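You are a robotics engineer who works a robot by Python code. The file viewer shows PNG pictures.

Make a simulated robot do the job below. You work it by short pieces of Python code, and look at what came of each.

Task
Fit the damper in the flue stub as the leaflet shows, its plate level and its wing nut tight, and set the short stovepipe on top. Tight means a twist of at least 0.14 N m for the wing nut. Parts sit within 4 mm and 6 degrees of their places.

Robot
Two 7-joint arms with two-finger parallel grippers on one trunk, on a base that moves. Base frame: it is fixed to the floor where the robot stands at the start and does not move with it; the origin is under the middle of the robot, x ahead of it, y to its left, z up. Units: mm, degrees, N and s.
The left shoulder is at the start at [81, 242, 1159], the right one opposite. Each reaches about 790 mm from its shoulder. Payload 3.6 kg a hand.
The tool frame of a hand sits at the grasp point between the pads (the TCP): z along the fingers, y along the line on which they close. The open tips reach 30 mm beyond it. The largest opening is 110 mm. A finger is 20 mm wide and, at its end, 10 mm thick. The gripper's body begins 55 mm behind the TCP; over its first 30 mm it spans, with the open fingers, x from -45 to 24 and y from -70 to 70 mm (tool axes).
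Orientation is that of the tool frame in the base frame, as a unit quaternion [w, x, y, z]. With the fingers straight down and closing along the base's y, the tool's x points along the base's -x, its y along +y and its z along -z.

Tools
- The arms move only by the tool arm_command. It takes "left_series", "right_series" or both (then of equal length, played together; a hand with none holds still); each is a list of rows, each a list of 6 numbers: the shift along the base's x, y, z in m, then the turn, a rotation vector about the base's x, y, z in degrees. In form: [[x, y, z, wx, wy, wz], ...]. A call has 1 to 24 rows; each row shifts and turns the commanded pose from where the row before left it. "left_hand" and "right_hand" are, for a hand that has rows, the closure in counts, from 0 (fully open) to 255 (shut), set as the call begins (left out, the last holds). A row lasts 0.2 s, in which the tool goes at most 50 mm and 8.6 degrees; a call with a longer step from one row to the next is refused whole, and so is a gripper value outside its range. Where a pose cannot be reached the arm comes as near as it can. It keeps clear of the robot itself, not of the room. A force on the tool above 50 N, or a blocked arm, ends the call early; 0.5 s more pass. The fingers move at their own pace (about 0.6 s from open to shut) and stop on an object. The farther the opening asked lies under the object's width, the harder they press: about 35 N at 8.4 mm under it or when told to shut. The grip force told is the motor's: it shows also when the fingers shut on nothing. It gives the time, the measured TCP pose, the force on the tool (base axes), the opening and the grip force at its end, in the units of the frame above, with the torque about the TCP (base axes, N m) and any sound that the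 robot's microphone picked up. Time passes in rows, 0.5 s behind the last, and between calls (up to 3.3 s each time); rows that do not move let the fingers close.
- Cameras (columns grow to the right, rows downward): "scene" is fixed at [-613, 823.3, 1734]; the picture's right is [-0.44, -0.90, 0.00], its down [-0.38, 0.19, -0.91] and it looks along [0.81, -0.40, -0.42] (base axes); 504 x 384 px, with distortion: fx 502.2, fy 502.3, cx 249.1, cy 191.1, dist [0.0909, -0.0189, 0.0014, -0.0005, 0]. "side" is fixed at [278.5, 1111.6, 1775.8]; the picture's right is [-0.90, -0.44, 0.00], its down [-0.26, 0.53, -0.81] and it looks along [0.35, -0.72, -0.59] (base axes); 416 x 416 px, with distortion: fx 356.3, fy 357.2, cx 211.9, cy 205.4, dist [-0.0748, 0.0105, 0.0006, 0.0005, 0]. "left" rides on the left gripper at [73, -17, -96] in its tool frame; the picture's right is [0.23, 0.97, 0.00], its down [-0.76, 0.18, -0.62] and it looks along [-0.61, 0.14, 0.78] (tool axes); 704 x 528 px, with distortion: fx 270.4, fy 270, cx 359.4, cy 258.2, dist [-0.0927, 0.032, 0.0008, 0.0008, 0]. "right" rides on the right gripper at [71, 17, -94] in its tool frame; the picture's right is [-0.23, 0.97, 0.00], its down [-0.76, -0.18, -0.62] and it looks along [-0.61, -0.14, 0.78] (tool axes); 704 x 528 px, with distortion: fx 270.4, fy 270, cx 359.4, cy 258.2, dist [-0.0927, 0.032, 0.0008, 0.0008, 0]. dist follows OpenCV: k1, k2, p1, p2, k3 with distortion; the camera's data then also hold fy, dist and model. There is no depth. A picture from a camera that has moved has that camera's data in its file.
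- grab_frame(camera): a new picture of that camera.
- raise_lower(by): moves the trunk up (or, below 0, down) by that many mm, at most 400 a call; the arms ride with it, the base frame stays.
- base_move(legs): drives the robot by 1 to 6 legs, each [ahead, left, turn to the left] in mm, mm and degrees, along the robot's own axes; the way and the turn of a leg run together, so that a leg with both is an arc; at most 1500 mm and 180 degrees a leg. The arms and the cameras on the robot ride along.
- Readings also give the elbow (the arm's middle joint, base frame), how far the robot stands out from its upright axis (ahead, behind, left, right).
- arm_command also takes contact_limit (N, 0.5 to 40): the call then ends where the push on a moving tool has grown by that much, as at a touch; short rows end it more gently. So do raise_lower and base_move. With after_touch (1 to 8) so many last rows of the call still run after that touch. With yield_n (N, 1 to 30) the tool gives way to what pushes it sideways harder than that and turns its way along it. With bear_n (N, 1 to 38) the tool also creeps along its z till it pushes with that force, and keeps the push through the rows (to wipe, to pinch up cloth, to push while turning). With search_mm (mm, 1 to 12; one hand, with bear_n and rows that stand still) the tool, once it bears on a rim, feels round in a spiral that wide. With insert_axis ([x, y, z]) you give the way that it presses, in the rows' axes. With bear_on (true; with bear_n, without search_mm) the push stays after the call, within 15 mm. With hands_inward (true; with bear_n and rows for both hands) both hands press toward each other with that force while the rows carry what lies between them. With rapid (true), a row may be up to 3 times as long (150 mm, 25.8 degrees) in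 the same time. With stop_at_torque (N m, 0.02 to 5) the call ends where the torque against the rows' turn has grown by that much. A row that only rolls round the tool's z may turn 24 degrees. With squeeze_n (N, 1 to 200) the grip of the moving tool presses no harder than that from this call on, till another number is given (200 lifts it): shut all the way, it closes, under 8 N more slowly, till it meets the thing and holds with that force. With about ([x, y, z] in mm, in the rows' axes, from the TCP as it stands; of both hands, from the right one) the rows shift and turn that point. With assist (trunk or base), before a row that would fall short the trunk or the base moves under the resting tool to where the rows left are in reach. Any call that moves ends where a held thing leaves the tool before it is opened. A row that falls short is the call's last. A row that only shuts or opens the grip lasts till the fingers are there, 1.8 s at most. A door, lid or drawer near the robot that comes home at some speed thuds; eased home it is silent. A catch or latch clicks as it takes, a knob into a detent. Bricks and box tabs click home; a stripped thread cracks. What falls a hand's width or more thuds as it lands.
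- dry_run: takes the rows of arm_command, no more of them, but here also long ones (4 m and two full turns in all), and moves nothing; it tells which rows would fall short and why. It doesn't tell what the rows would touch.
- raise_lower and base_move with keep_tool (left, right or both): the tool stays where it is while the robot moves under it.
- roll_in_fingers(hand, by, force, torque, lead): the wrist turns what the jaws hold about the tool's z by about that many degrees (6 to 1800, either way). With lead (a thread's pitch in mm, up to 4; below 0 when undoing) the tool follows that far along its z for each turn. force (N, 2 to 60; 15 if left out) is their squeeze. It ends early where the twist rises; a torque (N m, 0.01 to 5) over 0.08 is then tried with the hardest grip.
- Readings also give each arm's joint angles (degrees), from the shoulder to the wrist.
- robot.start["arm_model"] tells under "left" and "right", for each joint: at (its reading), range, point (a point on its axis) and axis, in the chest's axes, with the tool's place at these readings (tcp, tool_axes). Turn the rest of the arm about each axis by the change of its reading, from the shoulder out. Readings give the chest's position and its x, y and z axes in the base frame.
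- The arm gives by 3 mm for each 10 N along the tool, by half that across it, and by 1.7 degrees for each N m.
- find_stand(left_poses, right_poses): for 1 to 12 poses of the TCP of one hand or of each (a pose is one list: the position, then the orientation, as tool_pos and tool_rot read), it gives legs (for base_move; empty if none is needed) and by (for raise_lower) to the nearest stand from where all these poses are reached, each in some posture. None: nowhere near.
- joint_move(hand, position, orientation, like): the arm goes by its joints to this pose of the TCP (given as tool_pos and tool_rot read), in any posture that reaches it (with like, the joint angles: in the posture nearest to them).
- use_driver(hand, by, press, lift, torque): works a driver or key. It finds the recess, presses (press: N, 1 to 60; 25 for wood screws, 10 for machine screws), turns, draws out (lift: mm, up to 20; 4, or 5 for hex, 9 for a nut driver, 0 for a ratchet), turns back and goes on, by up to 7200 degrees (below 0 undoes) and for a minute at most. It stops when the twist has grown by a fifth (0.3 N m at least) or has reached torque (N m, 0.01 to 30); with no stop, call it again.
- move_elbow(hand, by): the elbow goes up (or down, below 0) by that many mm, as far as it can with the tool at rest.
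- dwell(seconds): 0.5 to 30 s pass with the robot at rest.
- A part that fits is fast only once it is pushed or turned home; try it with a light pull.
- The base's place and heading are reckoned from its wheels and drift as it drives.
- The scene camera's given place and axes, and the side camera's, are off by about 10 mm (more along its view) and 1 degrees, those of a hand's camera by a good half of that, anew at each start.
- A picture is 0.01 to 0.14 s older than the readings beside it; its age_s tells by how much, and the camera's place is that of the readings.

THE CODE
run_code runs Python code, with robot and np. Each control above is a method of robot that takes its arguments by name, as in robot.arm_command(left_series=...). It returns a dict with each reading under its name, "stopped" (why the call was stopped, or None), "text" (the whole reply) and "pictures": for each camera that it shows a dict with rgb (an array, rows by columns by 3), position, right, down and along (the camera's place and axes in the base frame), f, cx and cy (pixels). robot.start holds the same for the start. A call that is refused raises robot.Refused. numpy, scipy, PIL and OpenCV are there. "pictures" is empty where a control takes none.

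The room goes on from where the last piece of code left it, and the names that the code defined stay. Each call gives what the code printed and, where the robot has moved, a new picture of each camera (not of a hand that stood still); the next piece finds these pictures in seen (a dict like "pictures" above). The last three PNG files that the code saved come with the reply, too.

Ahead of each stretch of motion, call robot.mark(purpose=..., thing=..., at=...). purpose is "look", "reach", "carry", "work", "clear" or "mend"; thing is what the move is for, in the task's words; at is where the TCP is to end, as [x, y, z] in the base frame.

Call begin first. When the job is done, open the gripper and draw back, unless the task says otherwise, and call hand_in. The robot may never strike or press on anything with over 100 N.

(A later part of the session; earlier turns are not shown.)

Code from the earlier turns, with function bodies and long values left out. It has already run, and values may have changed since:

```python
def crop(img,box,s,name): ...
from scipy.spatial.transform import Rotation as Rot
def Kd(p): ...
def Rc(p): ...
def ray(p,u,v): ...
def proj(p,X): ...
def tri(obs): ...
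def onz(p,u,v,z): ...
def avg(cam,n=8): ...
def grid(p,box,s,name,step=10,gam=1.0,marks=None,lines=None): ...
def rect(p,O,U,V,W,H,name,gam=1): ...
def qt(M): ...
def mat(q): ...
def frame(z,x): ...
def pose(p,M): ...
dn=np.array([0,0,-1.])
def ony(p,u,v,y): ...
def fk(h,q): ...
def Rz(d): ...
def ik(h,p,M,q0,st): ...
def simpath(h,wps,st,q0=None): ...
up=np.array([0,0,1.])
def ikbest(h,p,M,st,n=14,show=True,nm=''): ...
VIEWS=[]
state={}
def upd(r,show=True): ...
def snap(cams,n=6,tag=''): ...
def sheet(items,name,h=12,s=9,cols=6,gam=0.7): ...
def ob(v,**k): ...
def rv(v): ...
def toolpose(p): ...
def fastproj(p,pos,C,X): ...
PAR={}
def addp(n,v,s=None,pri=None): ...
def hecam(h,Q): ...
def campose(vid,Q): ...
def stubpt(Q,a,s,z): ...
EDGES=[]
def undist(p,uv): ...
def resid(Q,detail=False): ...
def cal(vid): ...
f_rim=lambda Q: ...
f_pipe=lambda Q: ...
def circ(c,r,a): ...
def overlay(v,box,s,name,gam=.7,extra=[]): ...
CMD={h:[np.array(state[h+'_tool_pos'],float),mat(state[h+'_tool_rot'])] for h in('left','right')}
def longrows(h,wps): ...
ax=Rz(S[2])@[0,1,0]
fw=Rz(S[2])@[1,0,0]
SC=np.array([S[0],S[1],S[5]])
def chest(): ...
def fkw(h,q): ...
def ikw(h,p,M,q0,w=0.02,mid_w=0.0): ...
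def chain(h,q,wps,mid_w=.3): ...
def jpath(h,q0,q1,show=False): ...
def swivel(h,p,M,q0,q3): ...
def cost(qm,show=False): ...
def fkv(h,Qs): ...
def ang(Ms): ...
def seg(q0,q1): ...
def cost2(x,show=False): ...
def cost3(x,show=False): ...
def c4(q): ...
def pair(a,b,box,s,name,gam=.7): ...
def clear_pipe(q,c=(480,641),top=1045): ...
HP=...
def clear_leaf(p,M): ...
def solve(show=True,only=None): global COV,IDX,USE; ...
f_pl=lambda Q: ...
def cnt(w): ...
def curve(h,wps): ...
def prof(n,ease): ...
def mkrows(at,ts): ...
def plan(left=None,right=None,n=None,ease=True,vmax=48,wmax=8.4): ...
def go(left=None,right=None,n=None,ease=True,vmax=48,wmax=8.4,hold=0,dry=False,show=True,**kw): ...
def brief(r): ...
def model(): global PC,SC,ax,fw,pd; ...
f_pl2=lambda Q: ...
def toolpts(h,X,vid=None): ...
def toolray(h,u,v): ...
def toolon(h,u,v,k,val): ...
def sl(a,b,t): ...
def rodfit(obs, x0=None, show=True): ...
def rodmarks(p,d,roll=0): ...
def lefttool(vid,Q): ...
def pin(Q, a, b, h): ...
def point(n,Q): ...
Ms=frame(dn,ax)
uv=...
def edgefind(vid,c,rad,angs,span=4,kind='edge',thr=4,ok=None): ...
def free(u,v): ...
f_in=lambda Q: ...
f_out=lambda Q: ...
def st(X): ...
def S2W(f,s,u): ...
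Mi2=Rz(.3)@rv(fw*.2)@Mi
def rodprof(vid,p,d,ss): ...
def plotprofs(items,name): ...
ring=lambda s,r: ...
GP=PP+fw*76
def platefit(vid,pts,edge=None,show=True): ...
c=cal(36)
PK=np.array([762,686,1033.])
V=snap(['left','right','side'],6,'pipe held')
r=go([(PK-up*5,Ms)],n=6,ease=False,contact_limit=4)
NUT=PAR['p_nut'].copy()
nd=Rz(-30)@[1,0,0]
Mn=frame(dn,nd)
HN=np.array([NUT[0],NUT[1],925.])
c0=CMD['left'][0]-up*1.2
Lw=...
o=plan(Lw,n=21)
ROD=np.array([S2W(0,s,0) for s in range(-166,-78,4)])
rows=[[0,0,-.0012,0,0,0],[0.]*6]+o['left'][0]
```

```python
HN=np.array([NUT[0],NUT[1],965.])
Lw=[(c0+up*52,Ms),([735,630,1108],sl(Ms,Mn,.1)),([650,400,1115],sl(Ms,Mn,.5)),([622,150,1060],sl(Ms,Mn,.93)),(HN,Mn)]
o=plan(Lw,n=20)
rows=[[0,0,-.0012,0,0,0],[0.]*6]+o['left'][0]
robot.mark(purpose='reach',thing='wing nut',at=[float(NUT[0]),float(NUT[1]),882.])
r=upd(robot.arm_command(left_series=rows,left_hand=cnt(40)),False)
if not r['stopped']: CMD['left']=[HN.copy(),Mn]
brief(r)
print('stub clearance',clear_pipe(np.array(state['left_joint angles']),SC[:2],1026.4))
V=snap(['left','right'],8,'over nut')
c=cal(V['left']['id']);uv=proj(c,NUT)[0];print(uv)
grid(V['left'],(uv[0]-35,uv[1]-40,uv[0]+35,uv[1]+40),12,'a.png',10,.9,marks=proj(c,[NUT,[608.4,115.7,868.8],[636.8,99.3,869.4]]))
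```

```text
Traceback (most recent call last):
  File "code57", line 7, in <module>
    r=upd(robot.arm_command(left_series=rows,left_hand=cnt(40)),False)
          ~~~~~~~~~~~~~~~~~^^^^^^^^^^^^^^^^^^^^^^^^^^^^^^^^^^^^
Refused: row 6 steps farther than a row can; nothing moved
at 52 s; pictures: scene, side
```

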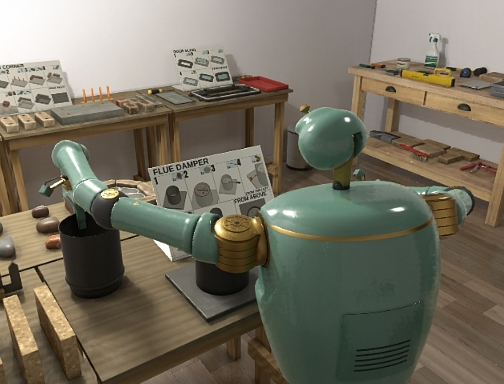

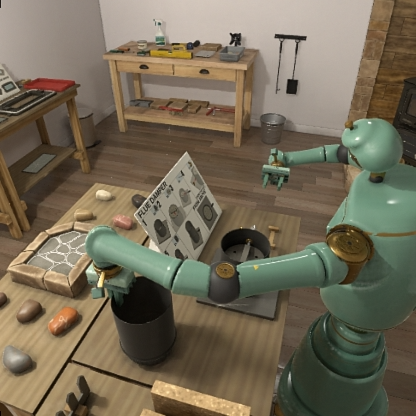

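```python
_curve=curve
def curve(h,wps):
    at,_=_curve(h,wps);ts=np.linspace(0,1,161);P=[at(t) for t in ts]
    d=[max(np.linalg.norm(P[i+1][0]-P[i][0])/50,np.degrees(Rot.from_matrix(P[i+1][1]@P[i][1].T).magnitude())/8.6,1e-9) for i in range(160)]
    s=np.r_[0,np.cumsum(d)];return (lambda t:at(float(np.interp(t*s[-1],s,ts)))),s[-1]
o=plan(Lw);print(len(o['left'][0]))
rows=[[0,0,-.0012,0,0,0],[0.]*6]+o['left'][0]
r=upd(robot.arm_command(left_series=rows,left_hand=cnt(40)),False)
if not r['stopped']: CMD['left']=[HN.copy(),Mn]
brief(r)
print('stub clearance',clear_pipe(np.array(state['left_joint angles']),SC[:2],1026.4))
V=snap(['left','right'],8,'over nut')
c=cal(V['left']['id']);uv=proj(c,NUT)[0];print(uv)
grid(V['left'],(uv[0]-35,uv[1]-40,uv[0]+35,uv[1]+40),12,'a.png',10,.9,marks=proj(c,[NUT,[608.4,115.7,868.8],[636.8,99.3,869.4]]))
```

```text
21
time_s: 56.8
left_tool_pos: [621.2, 107.5, 964.2]
left_tool_rot: [0.003, 0.966, -0.257, -0.001]
left_ft_force: [0.0, 0.3, 0.0]
left_moment: [0.0, 0.0, -0.02]
left_grip_width: 39.7
left_gripper_force: 0.1
left_joint angles: [99.0, 9.1, -89.2, 83.5, -126.1, 109.9, 18.9]
left_elbow: [565.5, 390.0, 1150.6]
right_tool_pos: [572.4, -61.6, 997.8]
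right_tool_rot: [-0.537, 0.46, 0.538, 0.459]
right_ft_force: [0.0, -0.4, 0.3]
right_moment: [0.01, -0.01, 0.03]
right_grip_width: 46.0
right_gripper_force: 0.1
right_joint angles: [75.7, 51.9, -82.1, 79.6, -39.9, 96.9, -133.3]
right_elbow: [327.3, -312.8, 1073.5]
left joints allow a turn about the tool's z of: [190.0, -170.0]
stops so far: 1
left meas-cmd [-0.5  0.3 -0.8] [-0.3  0.2  0.2]
right meas-cmd [1.5 2.1 0.7] [-0.11 -0.01 -0.23]
stub clearance 129
view 41 left over nut
view 42 right over nut
[367.39772642 165.83930035]
at 57 s; pictures: scene, right, left, side, a.png
```

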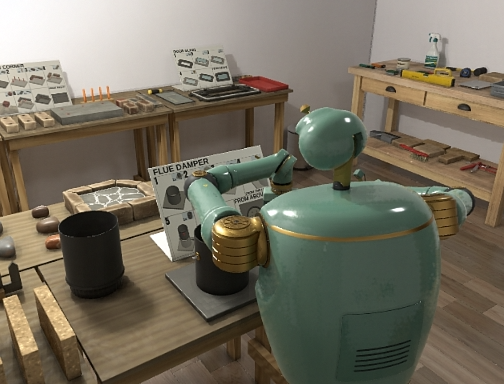

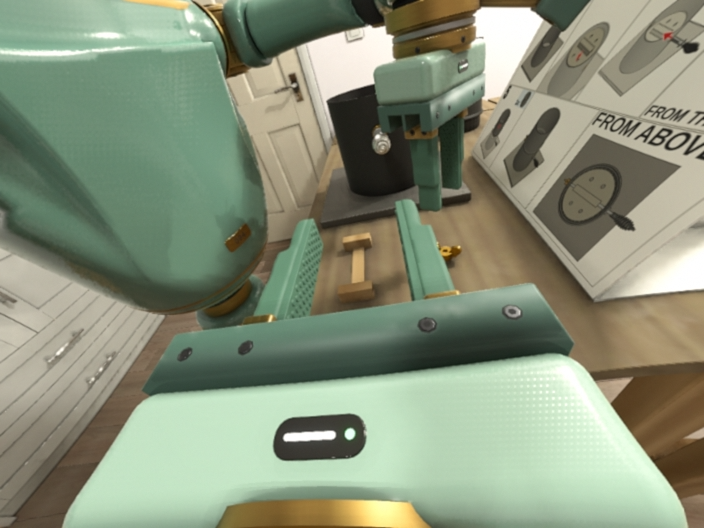

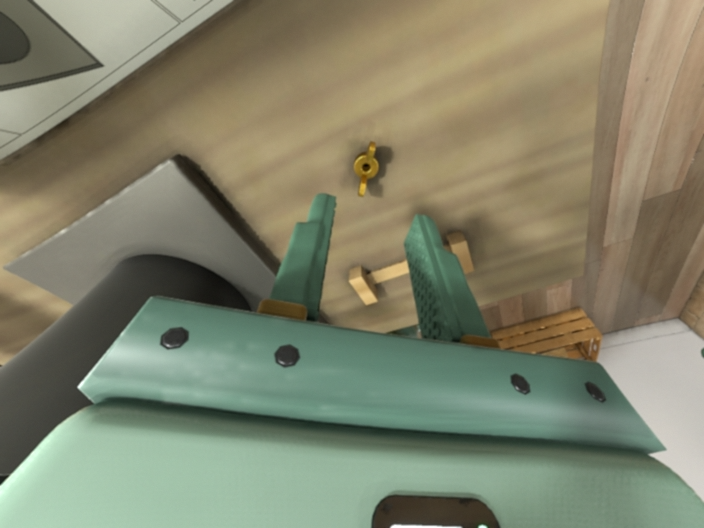

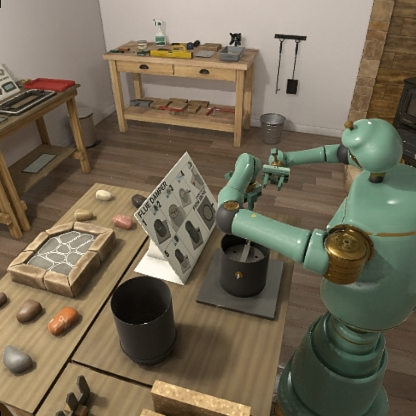

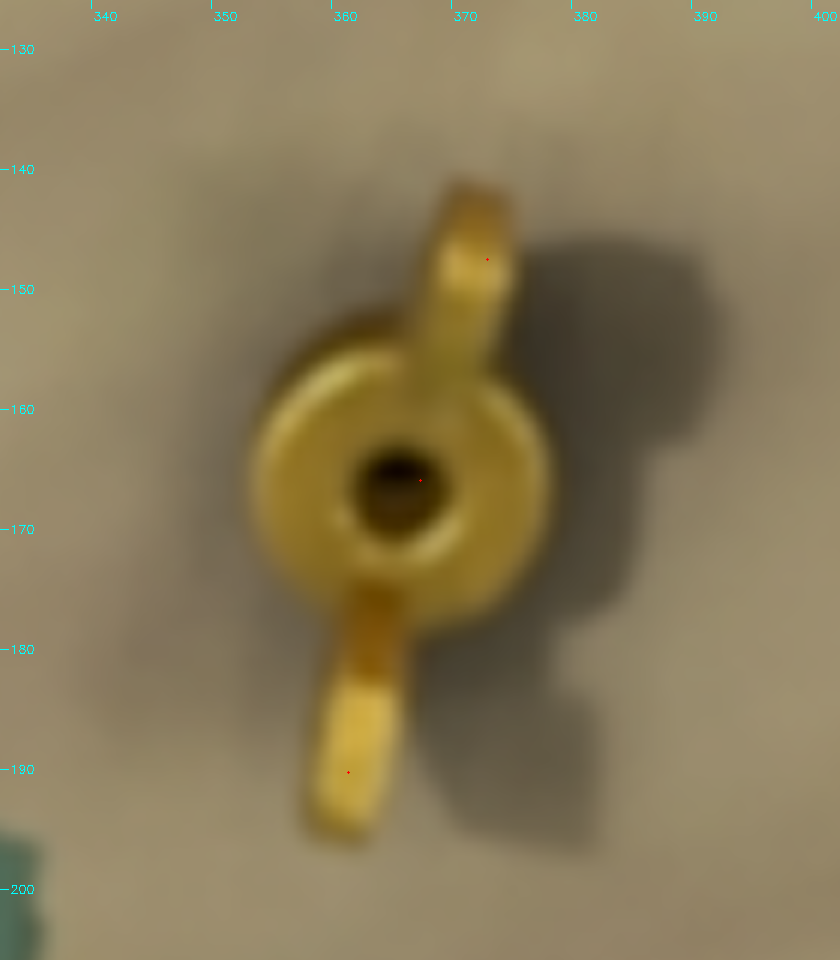

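```python
c=cal(41);n1=onz(c,365.7,166.5,859.2);w1=onz(c,372.2,144,868);w2=onz(c,360.6,194,868);print(n1,w1,w2,np.degrees(np.arctan2(*(w1-w2)[[1,0]])))
print('hub width',np.linalg.norm(onz(c,353.3,164,859.2)-onz(c,378.2,168.5,859.2)),'span',np.linalg.norm(onz(c,372.5,141,865)-onz(c,360.3,196.5,868)))
tp,tR=lefttool(41,PAR);print('true-cmd',tp-CMD['left'][0])
N2=(n1*2+NUT)/3;yaw=np.degrees(np.arctan2(*(w1-w2)[[1,0]]));Mn=frame(dn,Rz((yaw-30)/2)@[1,0,0])
tg=np.array([N2[0],N2[1],885.])+np.array([.3,0,0])
r=go([(tg,Mn)],n=7,hold=1,left_hand=cnt(34))
print('stub clearance',clear_pipe(np.array(state['left_joint angles']),SC[:2],1026.4))
V=snap(['left'],8,'astride nut')
zt=state['left_tool_pos'][2]-859.2
grid(V['left'],(310,165,440,285),9,'a.png',10,.9,marks=toolpts('left',[(9.3*np.cos(a),9.3*np.sin(a),zt) for a in np.radians(range(0,360,15))]+[(0,0,zt),(17,0,zt-10),(-17,0,zt-10)]))
```

```text
[621.6 108.5 859.2] [638.8  99.3 868. ] [605.2 117.3 868. ] -28.178590109959238
hub width 18.82790482236406 span 41.444058681552896
true-cmd [-0.68062208 -0.72905845 -0.47575572]
time_s: 58.4
left_tool_pos: [623.0, 108.1, 885.4]
left_tool_rot: [0.004, 0.967, -0.253, 0.001]
left_ft_force: [-0.5, 0.5, -0.2]
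left_moment: [0.03, 0.01, -0.03]
left_grip_width: 33.7
left_gripper_force: 0.0
left_joint angles: [90.6, 9.0, -92.4, 82.0, -130.3, 101.9, 22.4]
left_elbow: [559.4, 393.8, 1106.1]
right_tool_pos: [572.4, -61.5, 997.7]
right_tool_rot: [-0.537, 0.461, 0.537, 0.459]
right_ft_force: [0.5, -0.2, -0.2]
right_moment: [-0.01, 0.0, 0.02]
right_grip_width: 46.0
right_gripper_force: 0.0
right_joint angles: [75.7, 51.9, -82.1, 79.6, -39.9, 96.9, -133.3]
right_elbow: [327.3, -312.8, 1073.5]
left joints allow a turn about the tool's z of: [200.0, -170.0]
stops so far: 1
left meas-cmd [1.1 0.  0.4] [-0.47  0.   -0.23]
right meas-cmd [1.5 2.2 0.6] [-0.12  0.11 -0.34]
stub clearance 70
view 43 left astride nut
at 58 s; pictures: scene, right, left, side, a.png
```

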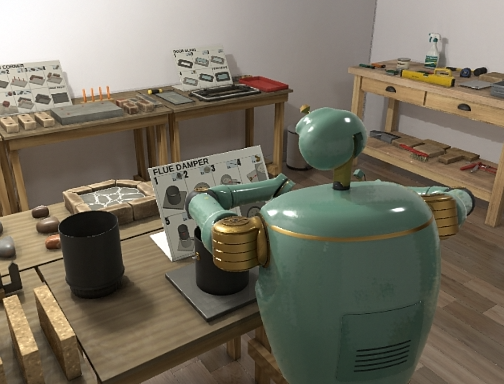

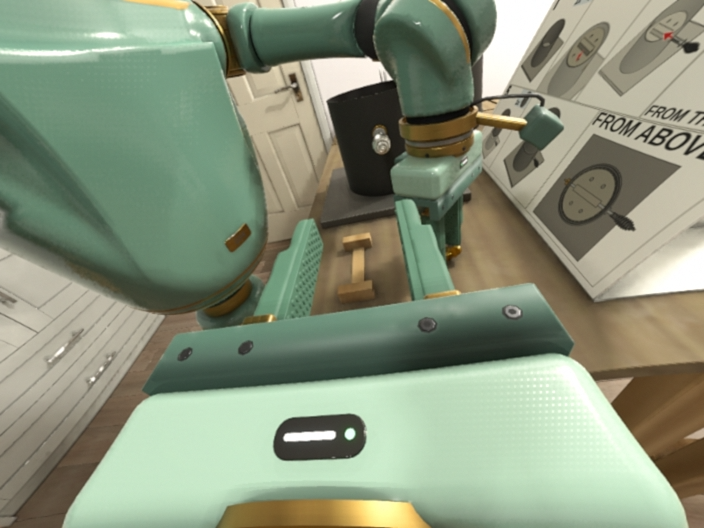

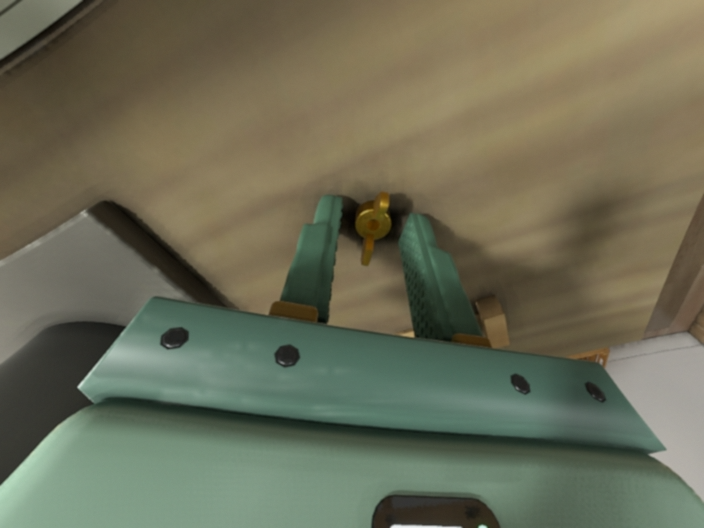

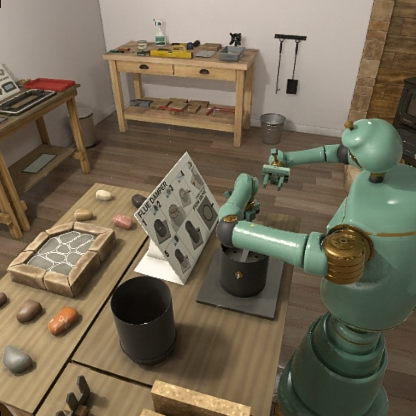

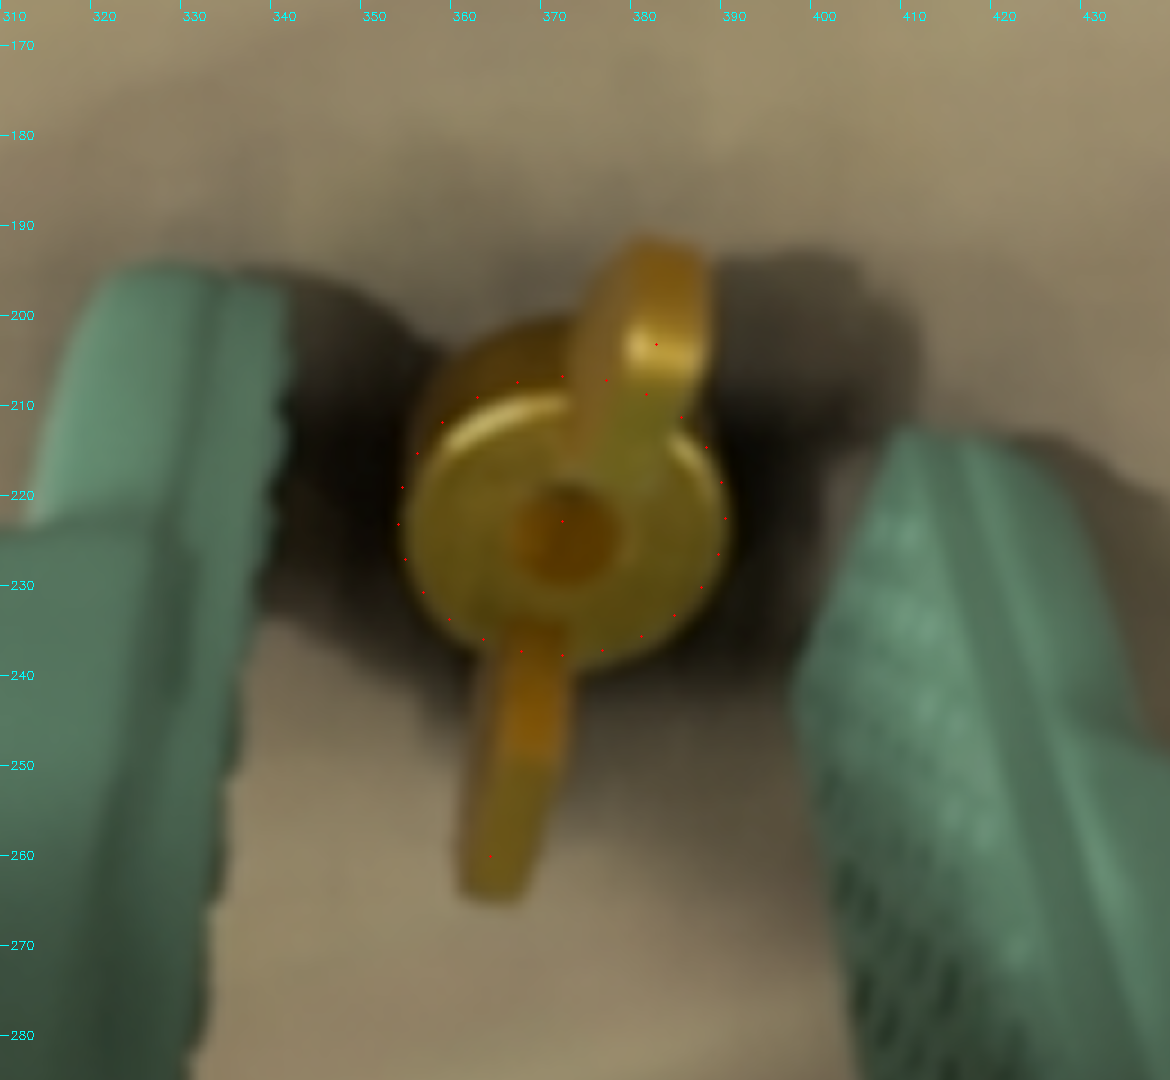

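```python
tg2=CMD['left'][0]-Mn[:,0]*.7-up*3.0
r=go([(tg2,Mn)],n=2,ease=False,show=False)
r=upd(robot.arm_command(left_series=[[0.]*6]*2,left_hand=255),False);brief(r)
V=snap(['left','right'],8,'nut gripped')
tp,tR=lefttool(V['left']['id'],PAR);c=cal(V['right']['id'])
cyl=[tp+tR@np.array([x,-22,z]) for x in range(60,131,10) for z in range(-140,-69,10)]
grid(V['right'],(380,70,590,220),6,'a.png',10,.8,marks=proj(c,cyl));print(proj(c,[tp+tR@np.array([x,-22,-100]) for x in range(60,131,10)]).round(0))
grid(V['left'],(310,165,440,285),8,'b.png',10,.9,marks=toolpts('left',[(9.3*np.cos(a),9.3*np.sin(a),23.2) for a in np.radians(range(0,360,15))]+[(0,0,23.2)]))
```

```text
time_s: 60.0
left_tool_pos: [620.6, 109.7, 881.8]
left_tool_rot: [0.004, 0.967, -0.253, 0.001]
left_ft_force: [-0.1, 0.3, 0.9]
left_mean force: [0.05, -0.33, 0.08]
left_moment: [0.03, 0.0, -0.03]
left_grip_width: 16.8
left_gripper_force: 34.8
left_joint angles: [90.2, 9.2, -92.5, 82.4, -130.5, 101.6, 22.8]
left_elbow: [559.9, 391.8, 1102.9]
right_tool_pos: [572.4, -61.5, 997.7]
right_tool_rot: [-0.537, 0.461, 0.537, 0.46]
right_ft_force: [-0.5, -0.3, 0.5]
right_mean force: [0.23, -0.04, 0.16]
right_moment: [-0.04, 0.02, 0.0]
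right_grip_width: 46.0
right_gripper_force: 0.0
right_joint angles: [75.7, 51.9, -82.1, 79.6, -39.9, 96.9, -133.3]
right_elbow: [328.0, -309.0, 1072.5]
left joints allow a turn about the tool's z of: [200.0, -160.0]
stops so far: 1
left meas-cmd [-0.7  1.3 -0.2] [-0.47  0.   -0.23]
right meas-cmd [1.5 2.2 0.6] [-0.06  0.05 -0.41]
view 44 left nut gripped
view 45 right nut gripped
[[509. 147.]
 [521. 147.]
 [533. 148.]
 [546. 148.]
 [560. 148.]
 [575. 148.]
 [590. 149.]
 [606. 149.]]
at 60 s; pictures: scene, right, left, side, a.png, b.png
```

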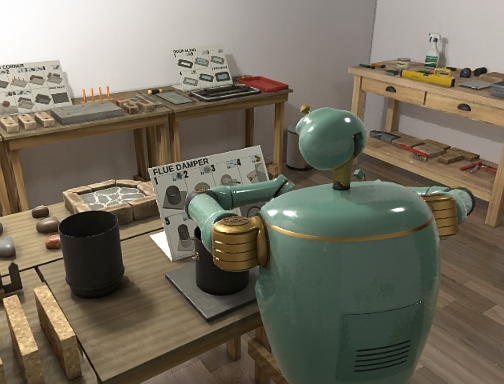

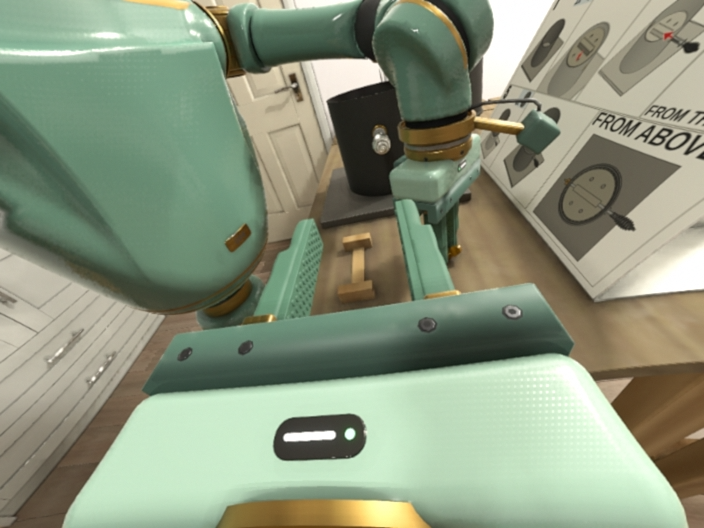

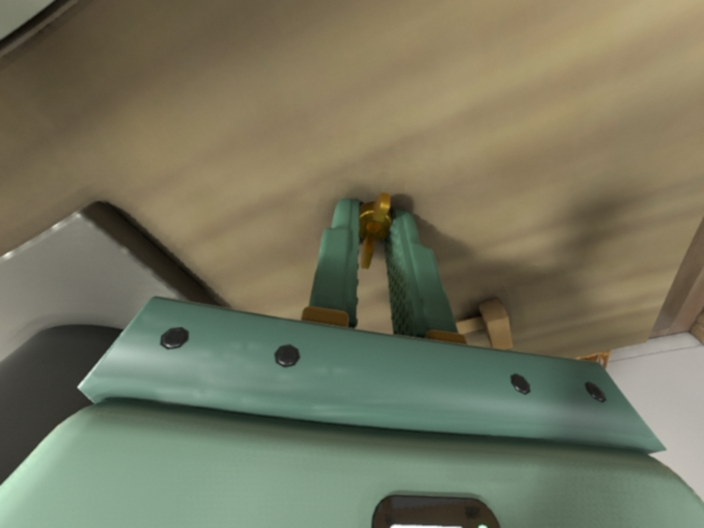

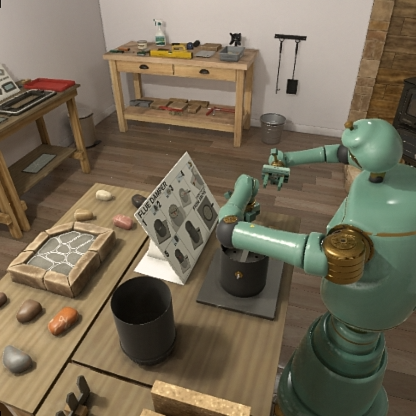

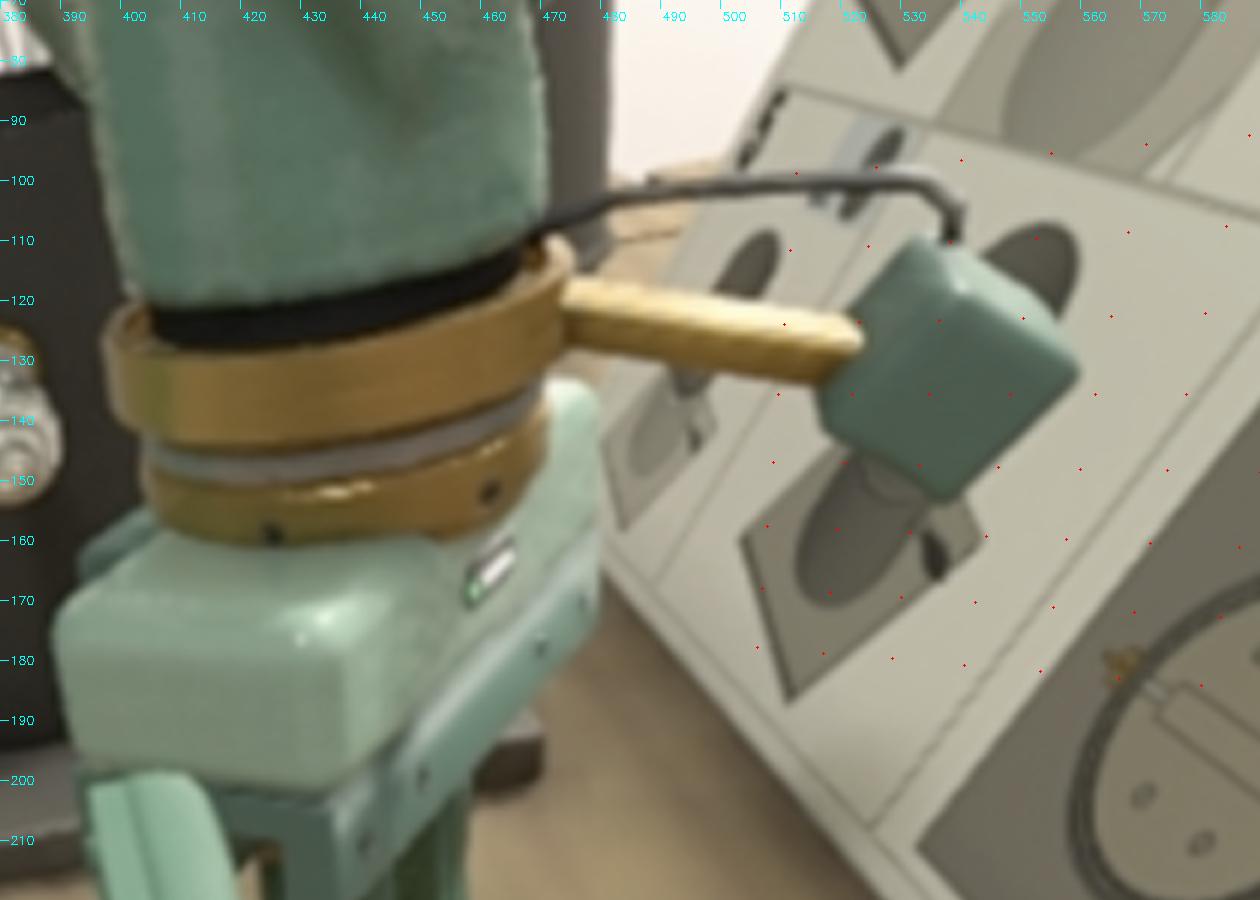

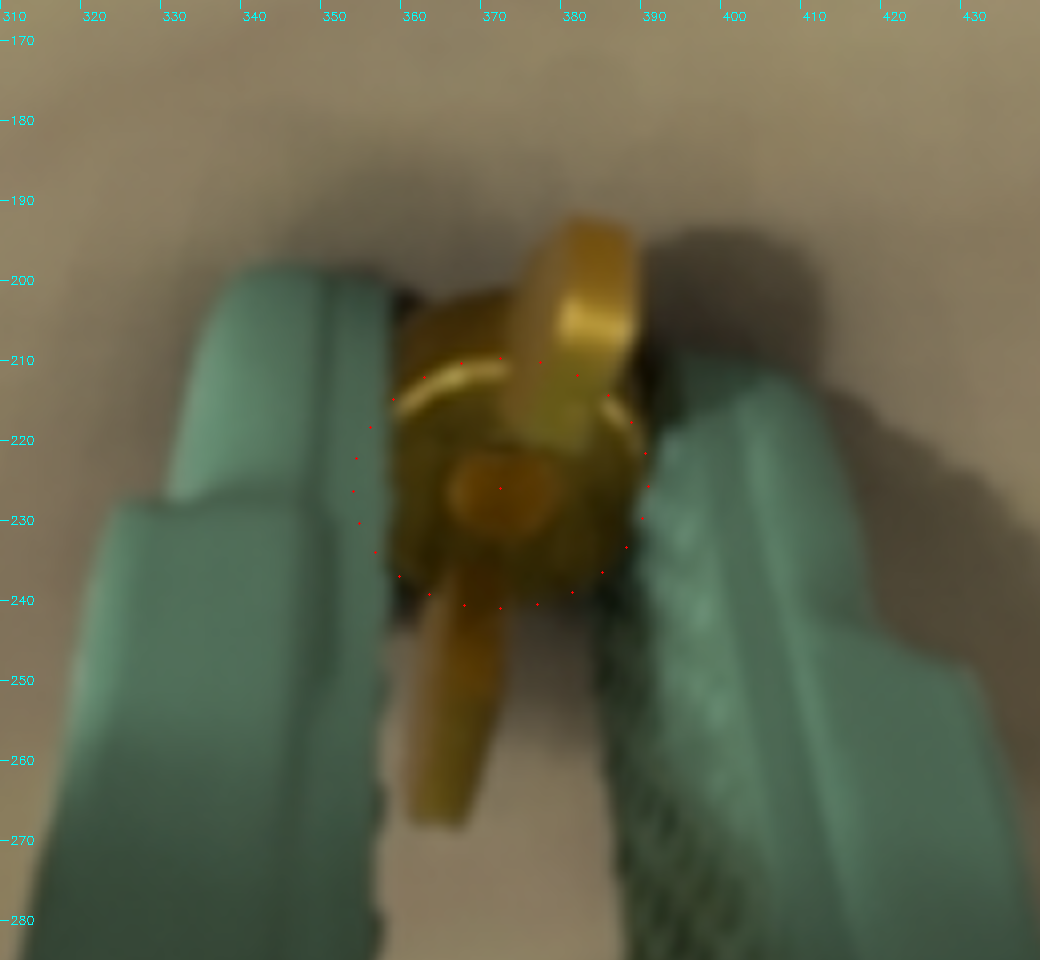

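```python
print('brick',tri([(cal(6),402,230),(cal(2),425,335)]),tri([(cal(6),398,50),(cal(2),455,252)]))
def Mscr(rho): return rv(-ax*rho)@frame(-ax,up)
def yawM(y): return frame(dn,Rz(y)@[1,0,0])
c0=CMD['left'][0]
W1=[(c0+up*70,Mn),([618,135,1050],yawM(-15)),([590,270,1105],yawM(40)),([552,405,1105],yawM(99.1))]
def tiltM(t,y): return rv(-fw*t)@yawM(y)
print(tiltM(90,144.1).round(2),Mscr(45).round(2))
W2=[([528,470,1085],tiltM(25,118)),([508,510,1025],tiltM(62,136)),(S2W(0,158,8),tiltM(86,143)),(S2W(0,146,0),Mscr(45))]
q=chain('left',np.array(state['left_joint angles']),W1+W2)
print(fkv('left',q)[2][0].round(0))
q=chain('left',q,[(S2W(0,120,0),Mscr(r_)) for r_ in(90,180,270,350)])
print(fkv('left',q)[2][0].round(0))
o=plan(W1);print(len(o['left'][0]),[clear_leaf(p,M) for p,M in o['left'][1]])
STUB=np.array([S2W(77*np.cos(a),77*np.sin(a),z) for a in np.radians(range(0,360,8)) for z in range(-100,56,11)]+[S2W(0,s,0) for s in range(-166,96,4)])
cs=lambda p,M:round(float(np.linalg.norm((p+HP@M.T)[:,None]-STUB[None],axis=2).min()))
print([cs(p,M) for p,M in o['left'][1]])
save=CMD['left'];CMD['left']=[np.array(W1[-1][0],float),W1[-1][1]];o2=plan(W2);CMD['left']=save
print(len(o2['left'][0]),[cs(p,M) for p,M in o2['left'][1]])
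print(robot.dry_run(left_series=longrows('left',W1+W2+[(S2W(0,120,0),Mscr(r_)) for r_ in(90,180,270,350)]))['text'])
```

```text
brick (array([568.7, 802.7, 965. ]), [0.1, 0.1]) (array([347.9, 765.2, 959.6]), [0.1, 0.1])
[[-0.7   0.7   0.16]
 [-0.11  0.11 -0.99]
 [-0.71 -0.71 -0.  ]] [[-0.7  -0.7   0.16]
 [-0.11 -0.11 -0.99]
 [ 0.71 -0.71 -0.  ]]
   [621. 108. 952.] [  99.    9.  -92.   84. -125.  107.   22.] err 0.0 elbow [ 565.  392. 1153.]
   [ 618  135 1050] [ 110.   14.  -88.   88. -119.  116.   31.] err 0.0 elbow [ 562.  418. 1213.]
   [ 590  270 1105] [ 114.   38.  -81.  110. -119.  128.   79.] err 0.0 elbow [ 534.  546. 1227.]
   [ 552  405 1105] [ 113.   64.  -77.  125. -121.  136.  123.] err 0.0 elbow [ 453.  661. 1203.]
   [ 528  470 1085] [104.  95. -72. 130. -95. 103. 135.] err 0.0 elbow [ 309.  732. 1168.]
   [ 508  510 1025] [ 105.  115. -102.  122.  -56.   76.  114.] err 0.0 elbow [ 199.  732. 1143.]
   [505. 501. 980.] [ 111.  111. -130.  112.  -30.   77.   86.] err 0.0 elbow [ 221.  733. 1124.]
   [507. 489. 972.] [  88.  103. -118.  112.  -15.   77.  161.] err 0.0 elbow [ 261.  737. 1155.]
[[ 242.  356. 1159.]
 [ 253.  424. 1159.]
 [ 249.  517. 1163.]
 [ 261.  737. 1155.]
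 [ 335.  736. 1093.]
 [ 477.  677.  972.]
 [ 486.  622.  972.]]
   [511. 464. 972.] [  91.  101. -121.  115.  -12.   71.  117.] err 0.0 elbow [ 270.  736. 1150.]
   [511. 464. 972.] [ 101.  103. -129.  115.  -15.   70.   30.] err 0.0 elbow [ 262.  736. 1140.]
   [511. 464. 972.] [ 113.  105. -138.  115.  -20.   70.  -54.] err 0.0 elbow [ 250.  735. 1124.]
   [511. 464. 972.] [ 126.  110. -146.  115.  -28.   71. -127.] err 0.0 elbow [ 232.  730. 1096.]
[[ 242.  356. 1159.]
 [ 253.  424. 1159.]
 [ 239.  515. 1145.]
 [ 232.  730. 1096.]
 [ 316.  723. 1049.]
 [ 481.  651.  972.]
 [ 490.  597.  972.]]
21 [67, 68, 76, 93, 121, 149, 160, 167, 176, 185, 191, 187, 184, 180, 177, 176, 175, 177, 179, 182, 184, 184]
[70, 67, 63, 72, 82, 84, 75, 56, 42, 38, 44, 55, 68, 76, 77, 67, 60, 55, 51, 49, 49, 49]
Traceback (most recent call last):
  File "code61", line 18, in <module>
    save=CMD['left'];CMD['left']=[np.array(W1[-1][0],float),W1[-1][1]];o2=plan(W2);CMD['left']=save
                                                                          ~~~~^^^^
  File "code30", line 30, in plan
    raise ValueError('too long')
ValueError: too long
at 60 s; pictures: none, as the robot has not moved
```

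```python
CMD['left']=save
W1=[(c0+up*70,Mn),([620,130,1060],yawM(-18)),([596,268,1112],yawM(40)),([552,405,1110],yawM(99.1))]
W2=[([530,470,1092],tiltM(28,128)),([510,508,1030],tiltM(64,182)),(S2W(0,156,12),tiltM(85,222)),(S2W(0,144,0),Mscr(50))]
q=chain('left',np.array(state['left_joint angles']),W1+W2)
o=plan(W1);print(len(o['left'][0]),[cs(p,M) for p,M in o['left'][1]])
CMD['left']=[np.array(W1[-1][0],float),W1[-1][1]]
try:
    o2=plan(W2);print(len(o2['left'][0]),[cs(p,M) for p,M in o2['left'][1]],[round((p+HP@M.T)[:,2].min()) for p,M in o2['left'][1]])
finally: CMD['left']=save
print(robot.dry_run(left_series=longrows('left',W1+W2+[(S2W(0,120,0),Mscr(r_)) for r_ in(90,180,270,350,380)]))['text'])
```

```text
[621. 108. 952.] [  99.    9.  -92.   84. -125.  107.   22.] err 0.0 elbow [ 565.  392. 1153.]
   [ 620  130 1060] [ 111.   13.  -88.   86. -118.  116.   27.] err 0.0 elbow [ 560.  412. 1221.]
   [ 596  268 1112] [ 115.   37.  -82.  107. -119.  128.   77.] err 0.0 elbow [ 534.  542. 1232.]
   [ 552  405 1110] [ 114.   64.  -77.  125. -121.  136.  122.] err 0.0 elbow [ 453.  660. 1206.]
   [ 530  470 1092] [104.  95. -72. 129. -91. 101. 144.] err 0.0 elbow [ 304.  733. 1168.]
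   [ 510  508 1030] [100. 115. -99. 122. -51.  74. 157.] err 0.0 elbow [ 202.  733. 1154.]
   [506. 499. 984.] [  92.  107. -116.  113.  -22.   75.  159.] err 0.0 elbow [ 237.  736. 1157.]
   [508. 487. 972.] [  85.  102. -116.  112.  -14.   77.  155.] err 0.0 elbow [ 264.  737. 1157.]
21 [70, 67, 63, 73, 83, 91, 86, 69, 55, 48, 50, 57, 68, 78, 84, 77, 69, 62, 57, 55, 54, 54]
22 [54, 54, 54, 54, 55, 56, 56, 59, 61, 63, 64, 64, 64, 63, 62, 61, 59, 57, 55, 53, 51, 46, 44] [1080, 1079, 1076, 1071, 1064, 1056, 1047, 1036, 1023, 1010, 996, 984, 972, 961, 952, 944, 936, 928, 922, 908, 897, 890, 886]
every row is in reach
at 60 s; pictures: scene, side
```

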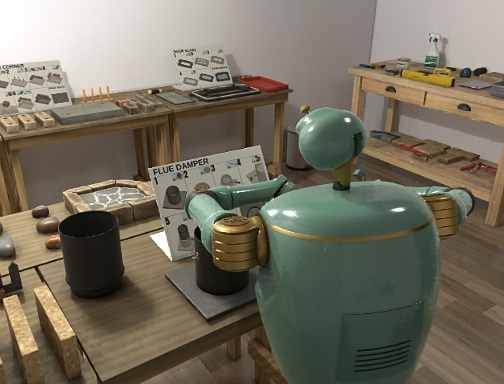

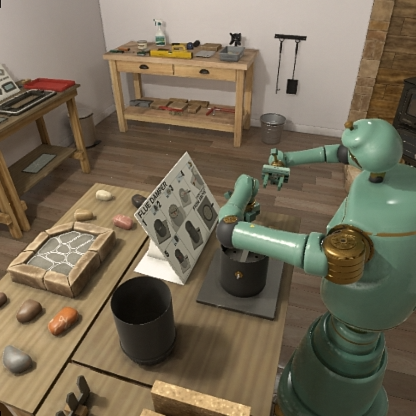

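```python
robot.mark(purpose='carry',thing='wing nut',at=[float(v) for v in S2W(0,126,0)])
r=go(W1)
V=snap(['left','right'],8,'nut over stub')
vid=V['left']['id']
overlay(vid,(170,60,470,330),4,'a.png',.6,extra=[np.array([S2W(0,94.7,0)])])
```

```text
time_s: 64.6
left_tool_pos: [550.7, 406.7, 1110.4]
left_tool_rot: [0.0, 0.649, 0.76, -0.001]
left_ft_force: [-0.4, -0.5, -0.7]
left_moment: [0.0, 0.01, 0.0]
left_grip_width: 16.8
left_gripper_force: 34.8
left_joint angles: [105.7, 62.8, -66.7, 124.9, -128.4, 145.0, 117.4]
left_elbow: [462.0, 657.6, 1187.1]
right_tool_pos: [572.4, -61.3, 997.7]
right_tool_rot: [-0.537, 0.46, 0.538, 0.459]
right_ft_force: [-0.9, -0.4, -0.1]
right_moment: [0.0, -0.01, 0.0]
right_grip_width: 46.0
right_gripper_force: 0.0
right_joint angles: [75.6, 51.8, -82.2, 79.4, -40.0, 97.0, -133.5]
right_elbow: [325.8, -311.7, 1073.4]
left joints allow a turn about the tool's z of: [300.0, -60.0]
stops so far: 1
left meas-cmd [-1.3  1.7  0.4] [-0.09  0.07 -0.09]
right meas-cmd [1.5 2.4 0.6] [-0.11 -0.01 -0.23]
view 46 left nut over stub
view 47 right nut over stub
at 65 s; pictures: scene, right, left, side, a.png
```

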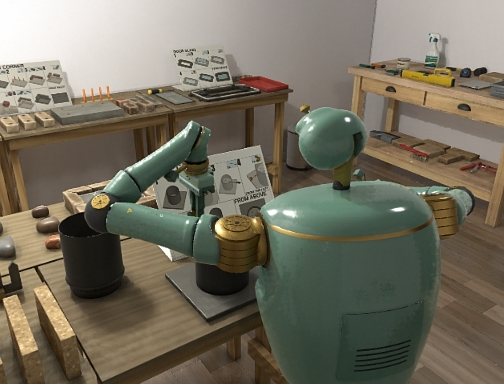

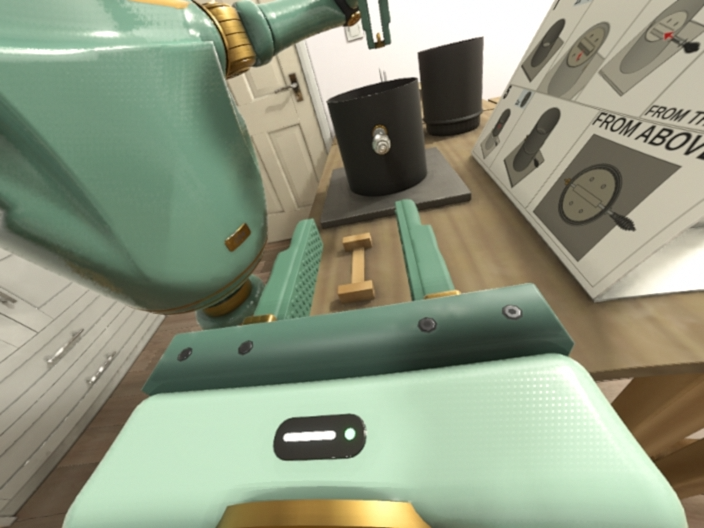

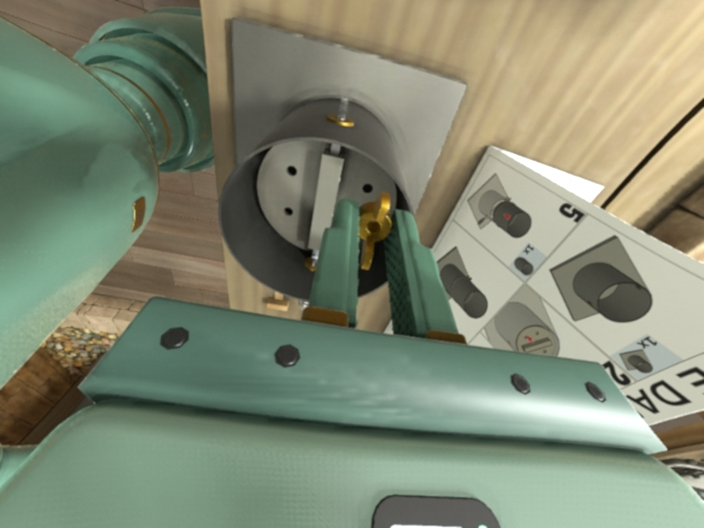

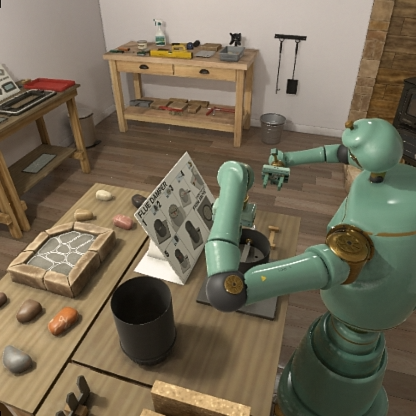

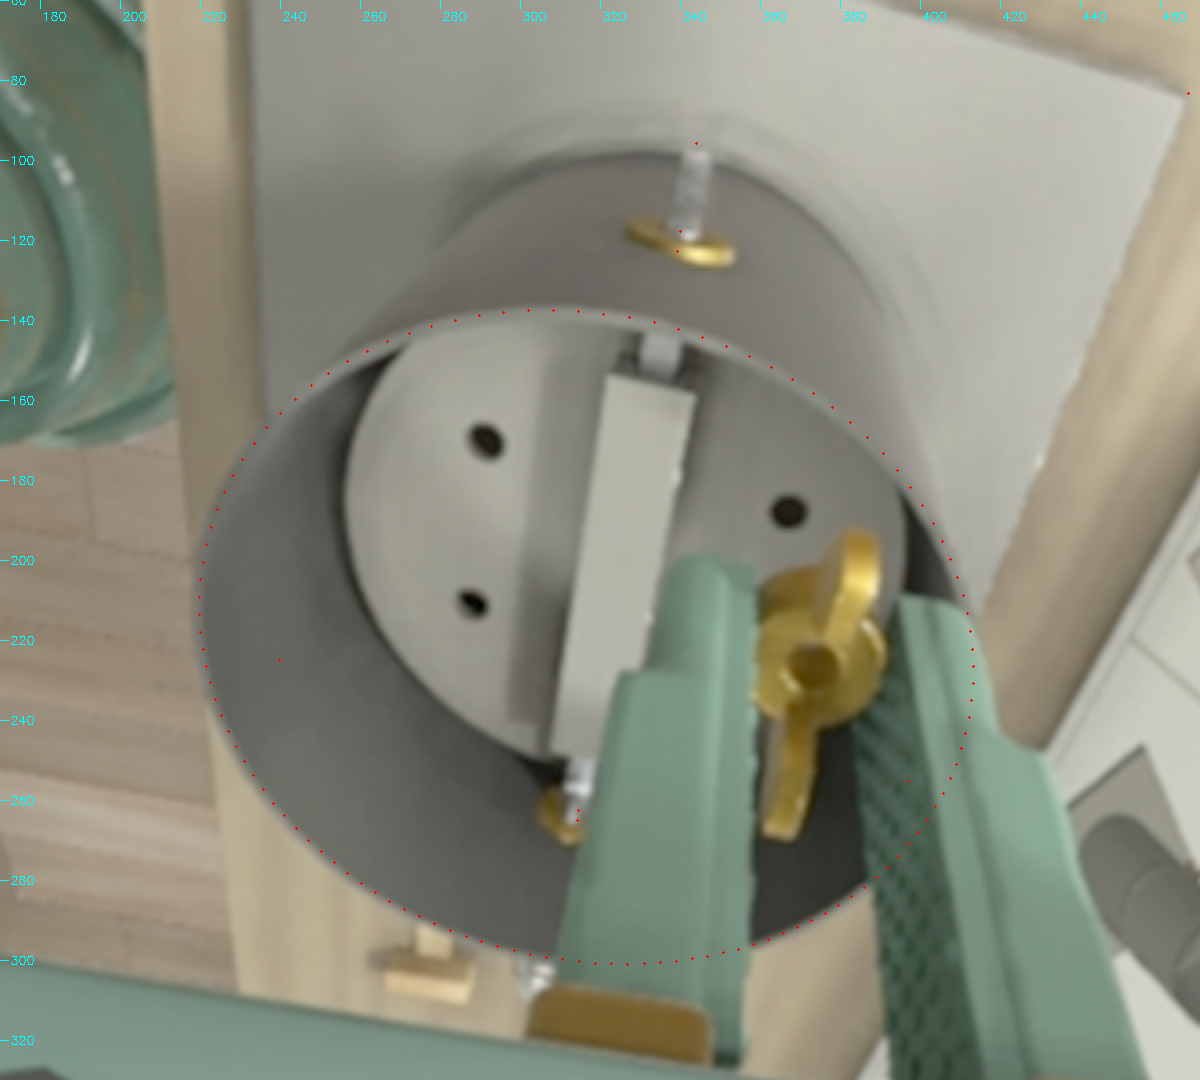

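```python
c_,r_=f_rim(PAR)
ob(46,bFL=(466.3,84.3),bNL=(232.8,19.3),bLo=(340.4,119.2))
ei=edgefind(46,c_,r_-.9,np.arange(0,360,8),2,'rise',thr=3,ok=lambda u,v:not(305<u<450 and v>195) and v<300)
EDGES.append((46,f_in,undist(VIEWS[46],ei),.5));print(len(ei))
solve(False);model();print(PAR['stub'].round(2),PAR['v46'].round(2))
platefit(46,dict(h3=(291.6,170.3),h2=(367.2,187.8),h4=(288.3,210.9),st3=(322,153.3),st2=(343.9,158.7),st4=(307.5,248)),[(256.3,185),(396.3,193),(268,222)])
print('tip',st(onz(cal(46),344.6,97.3,971.6)))
RG=S2W(-.8,-142.8,-.3)
Rw=[(S2W(-3,-215,2),Mi2),(RG,Mi2)]
robot.mark(purpose='carry',thing='wing nut; right hand back to the rod handle',at=[float(v) for v in S2W(0,126,0)])
r=go(W2,Rw,hold=1)
V=snap(['left','right'],8,'pre screw')
grid(V['left'],(310,130,440,285),8,'a.png',10,.7,marks=toolpts('left',[(0,0,z) for z in(23.2,31.2,50,65)]))
grid(V['right'],(315,150,405,295),7,'b.png',10,.7,marks=toolpts('right',[(0,0,z) for z in range(-22,70,10)]))
```

```text
16
[ 530.55  345.01    9.16  863.81  123.47  972.15   74.96   78.62 1026.56
   75.98] [-0.2   0.42 -0.25  0.11 -0.02 -0.02]
plate fw,ax,up,roll,pitch,yaw [ 0.16  0.75 -1.59 -1.07 -0.18 -0.3 ] +- [0.17 0.33 0.7  0.58 0.5  0.24] rms 0.75
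tip [ 0.52 94.61 -0.55]
time_s: 69.4
left_tool_pos: [507.1, 486.1, 970.0]
left_tool_rot: [0.189, 0.292, -0.644, 0.682]
left_ft_force: [-0.3, 0.3, 0.5]
left_moment: [0.02, -0.02, 0.0]
left_grip_width: 16.8
left_gripper_force: 35.2
left_joint angles: [73.6, 101.0, -107.0, 111.9, -11.1, 77.0, 151.5]
left_elbow: [273.6, 739.7, 1167.3]
right_tool_pos: [554.3, 207.2, 971.5]
right_tool_rot: [-0.537, 0.46, 0.537, 0.459]
right_ft_force: [-0.4, 0.2, 0.2]
right_moment: [0.04, 0.04, -0.02]
right_grip_width: 46.0
right_gripper_force: 0.2
right_joint angles: [70.1, 25.9, -84.1, 91.9, -33.3, 50.0, -112.3]
right_elbow: [404.7, -201.9, 1015.0]
left joints allow a turn about the tool's z of: [350.0, -20.0]
right joints allow a turn about the tool's z of: [340.0, -70.0]
stops so far: 1
left meas-cmd [-0.6 -1.1 -2.1] [-0.03 -0.13 -0.23]
right meas-cmd [ 1.8  3.3 -0.3] [-0.26  0.02 -0.58]
view 48 left pre screw
view 49 right pre screw
at 69 s; pictures: scene, right, left, side, a.png, b.png
```

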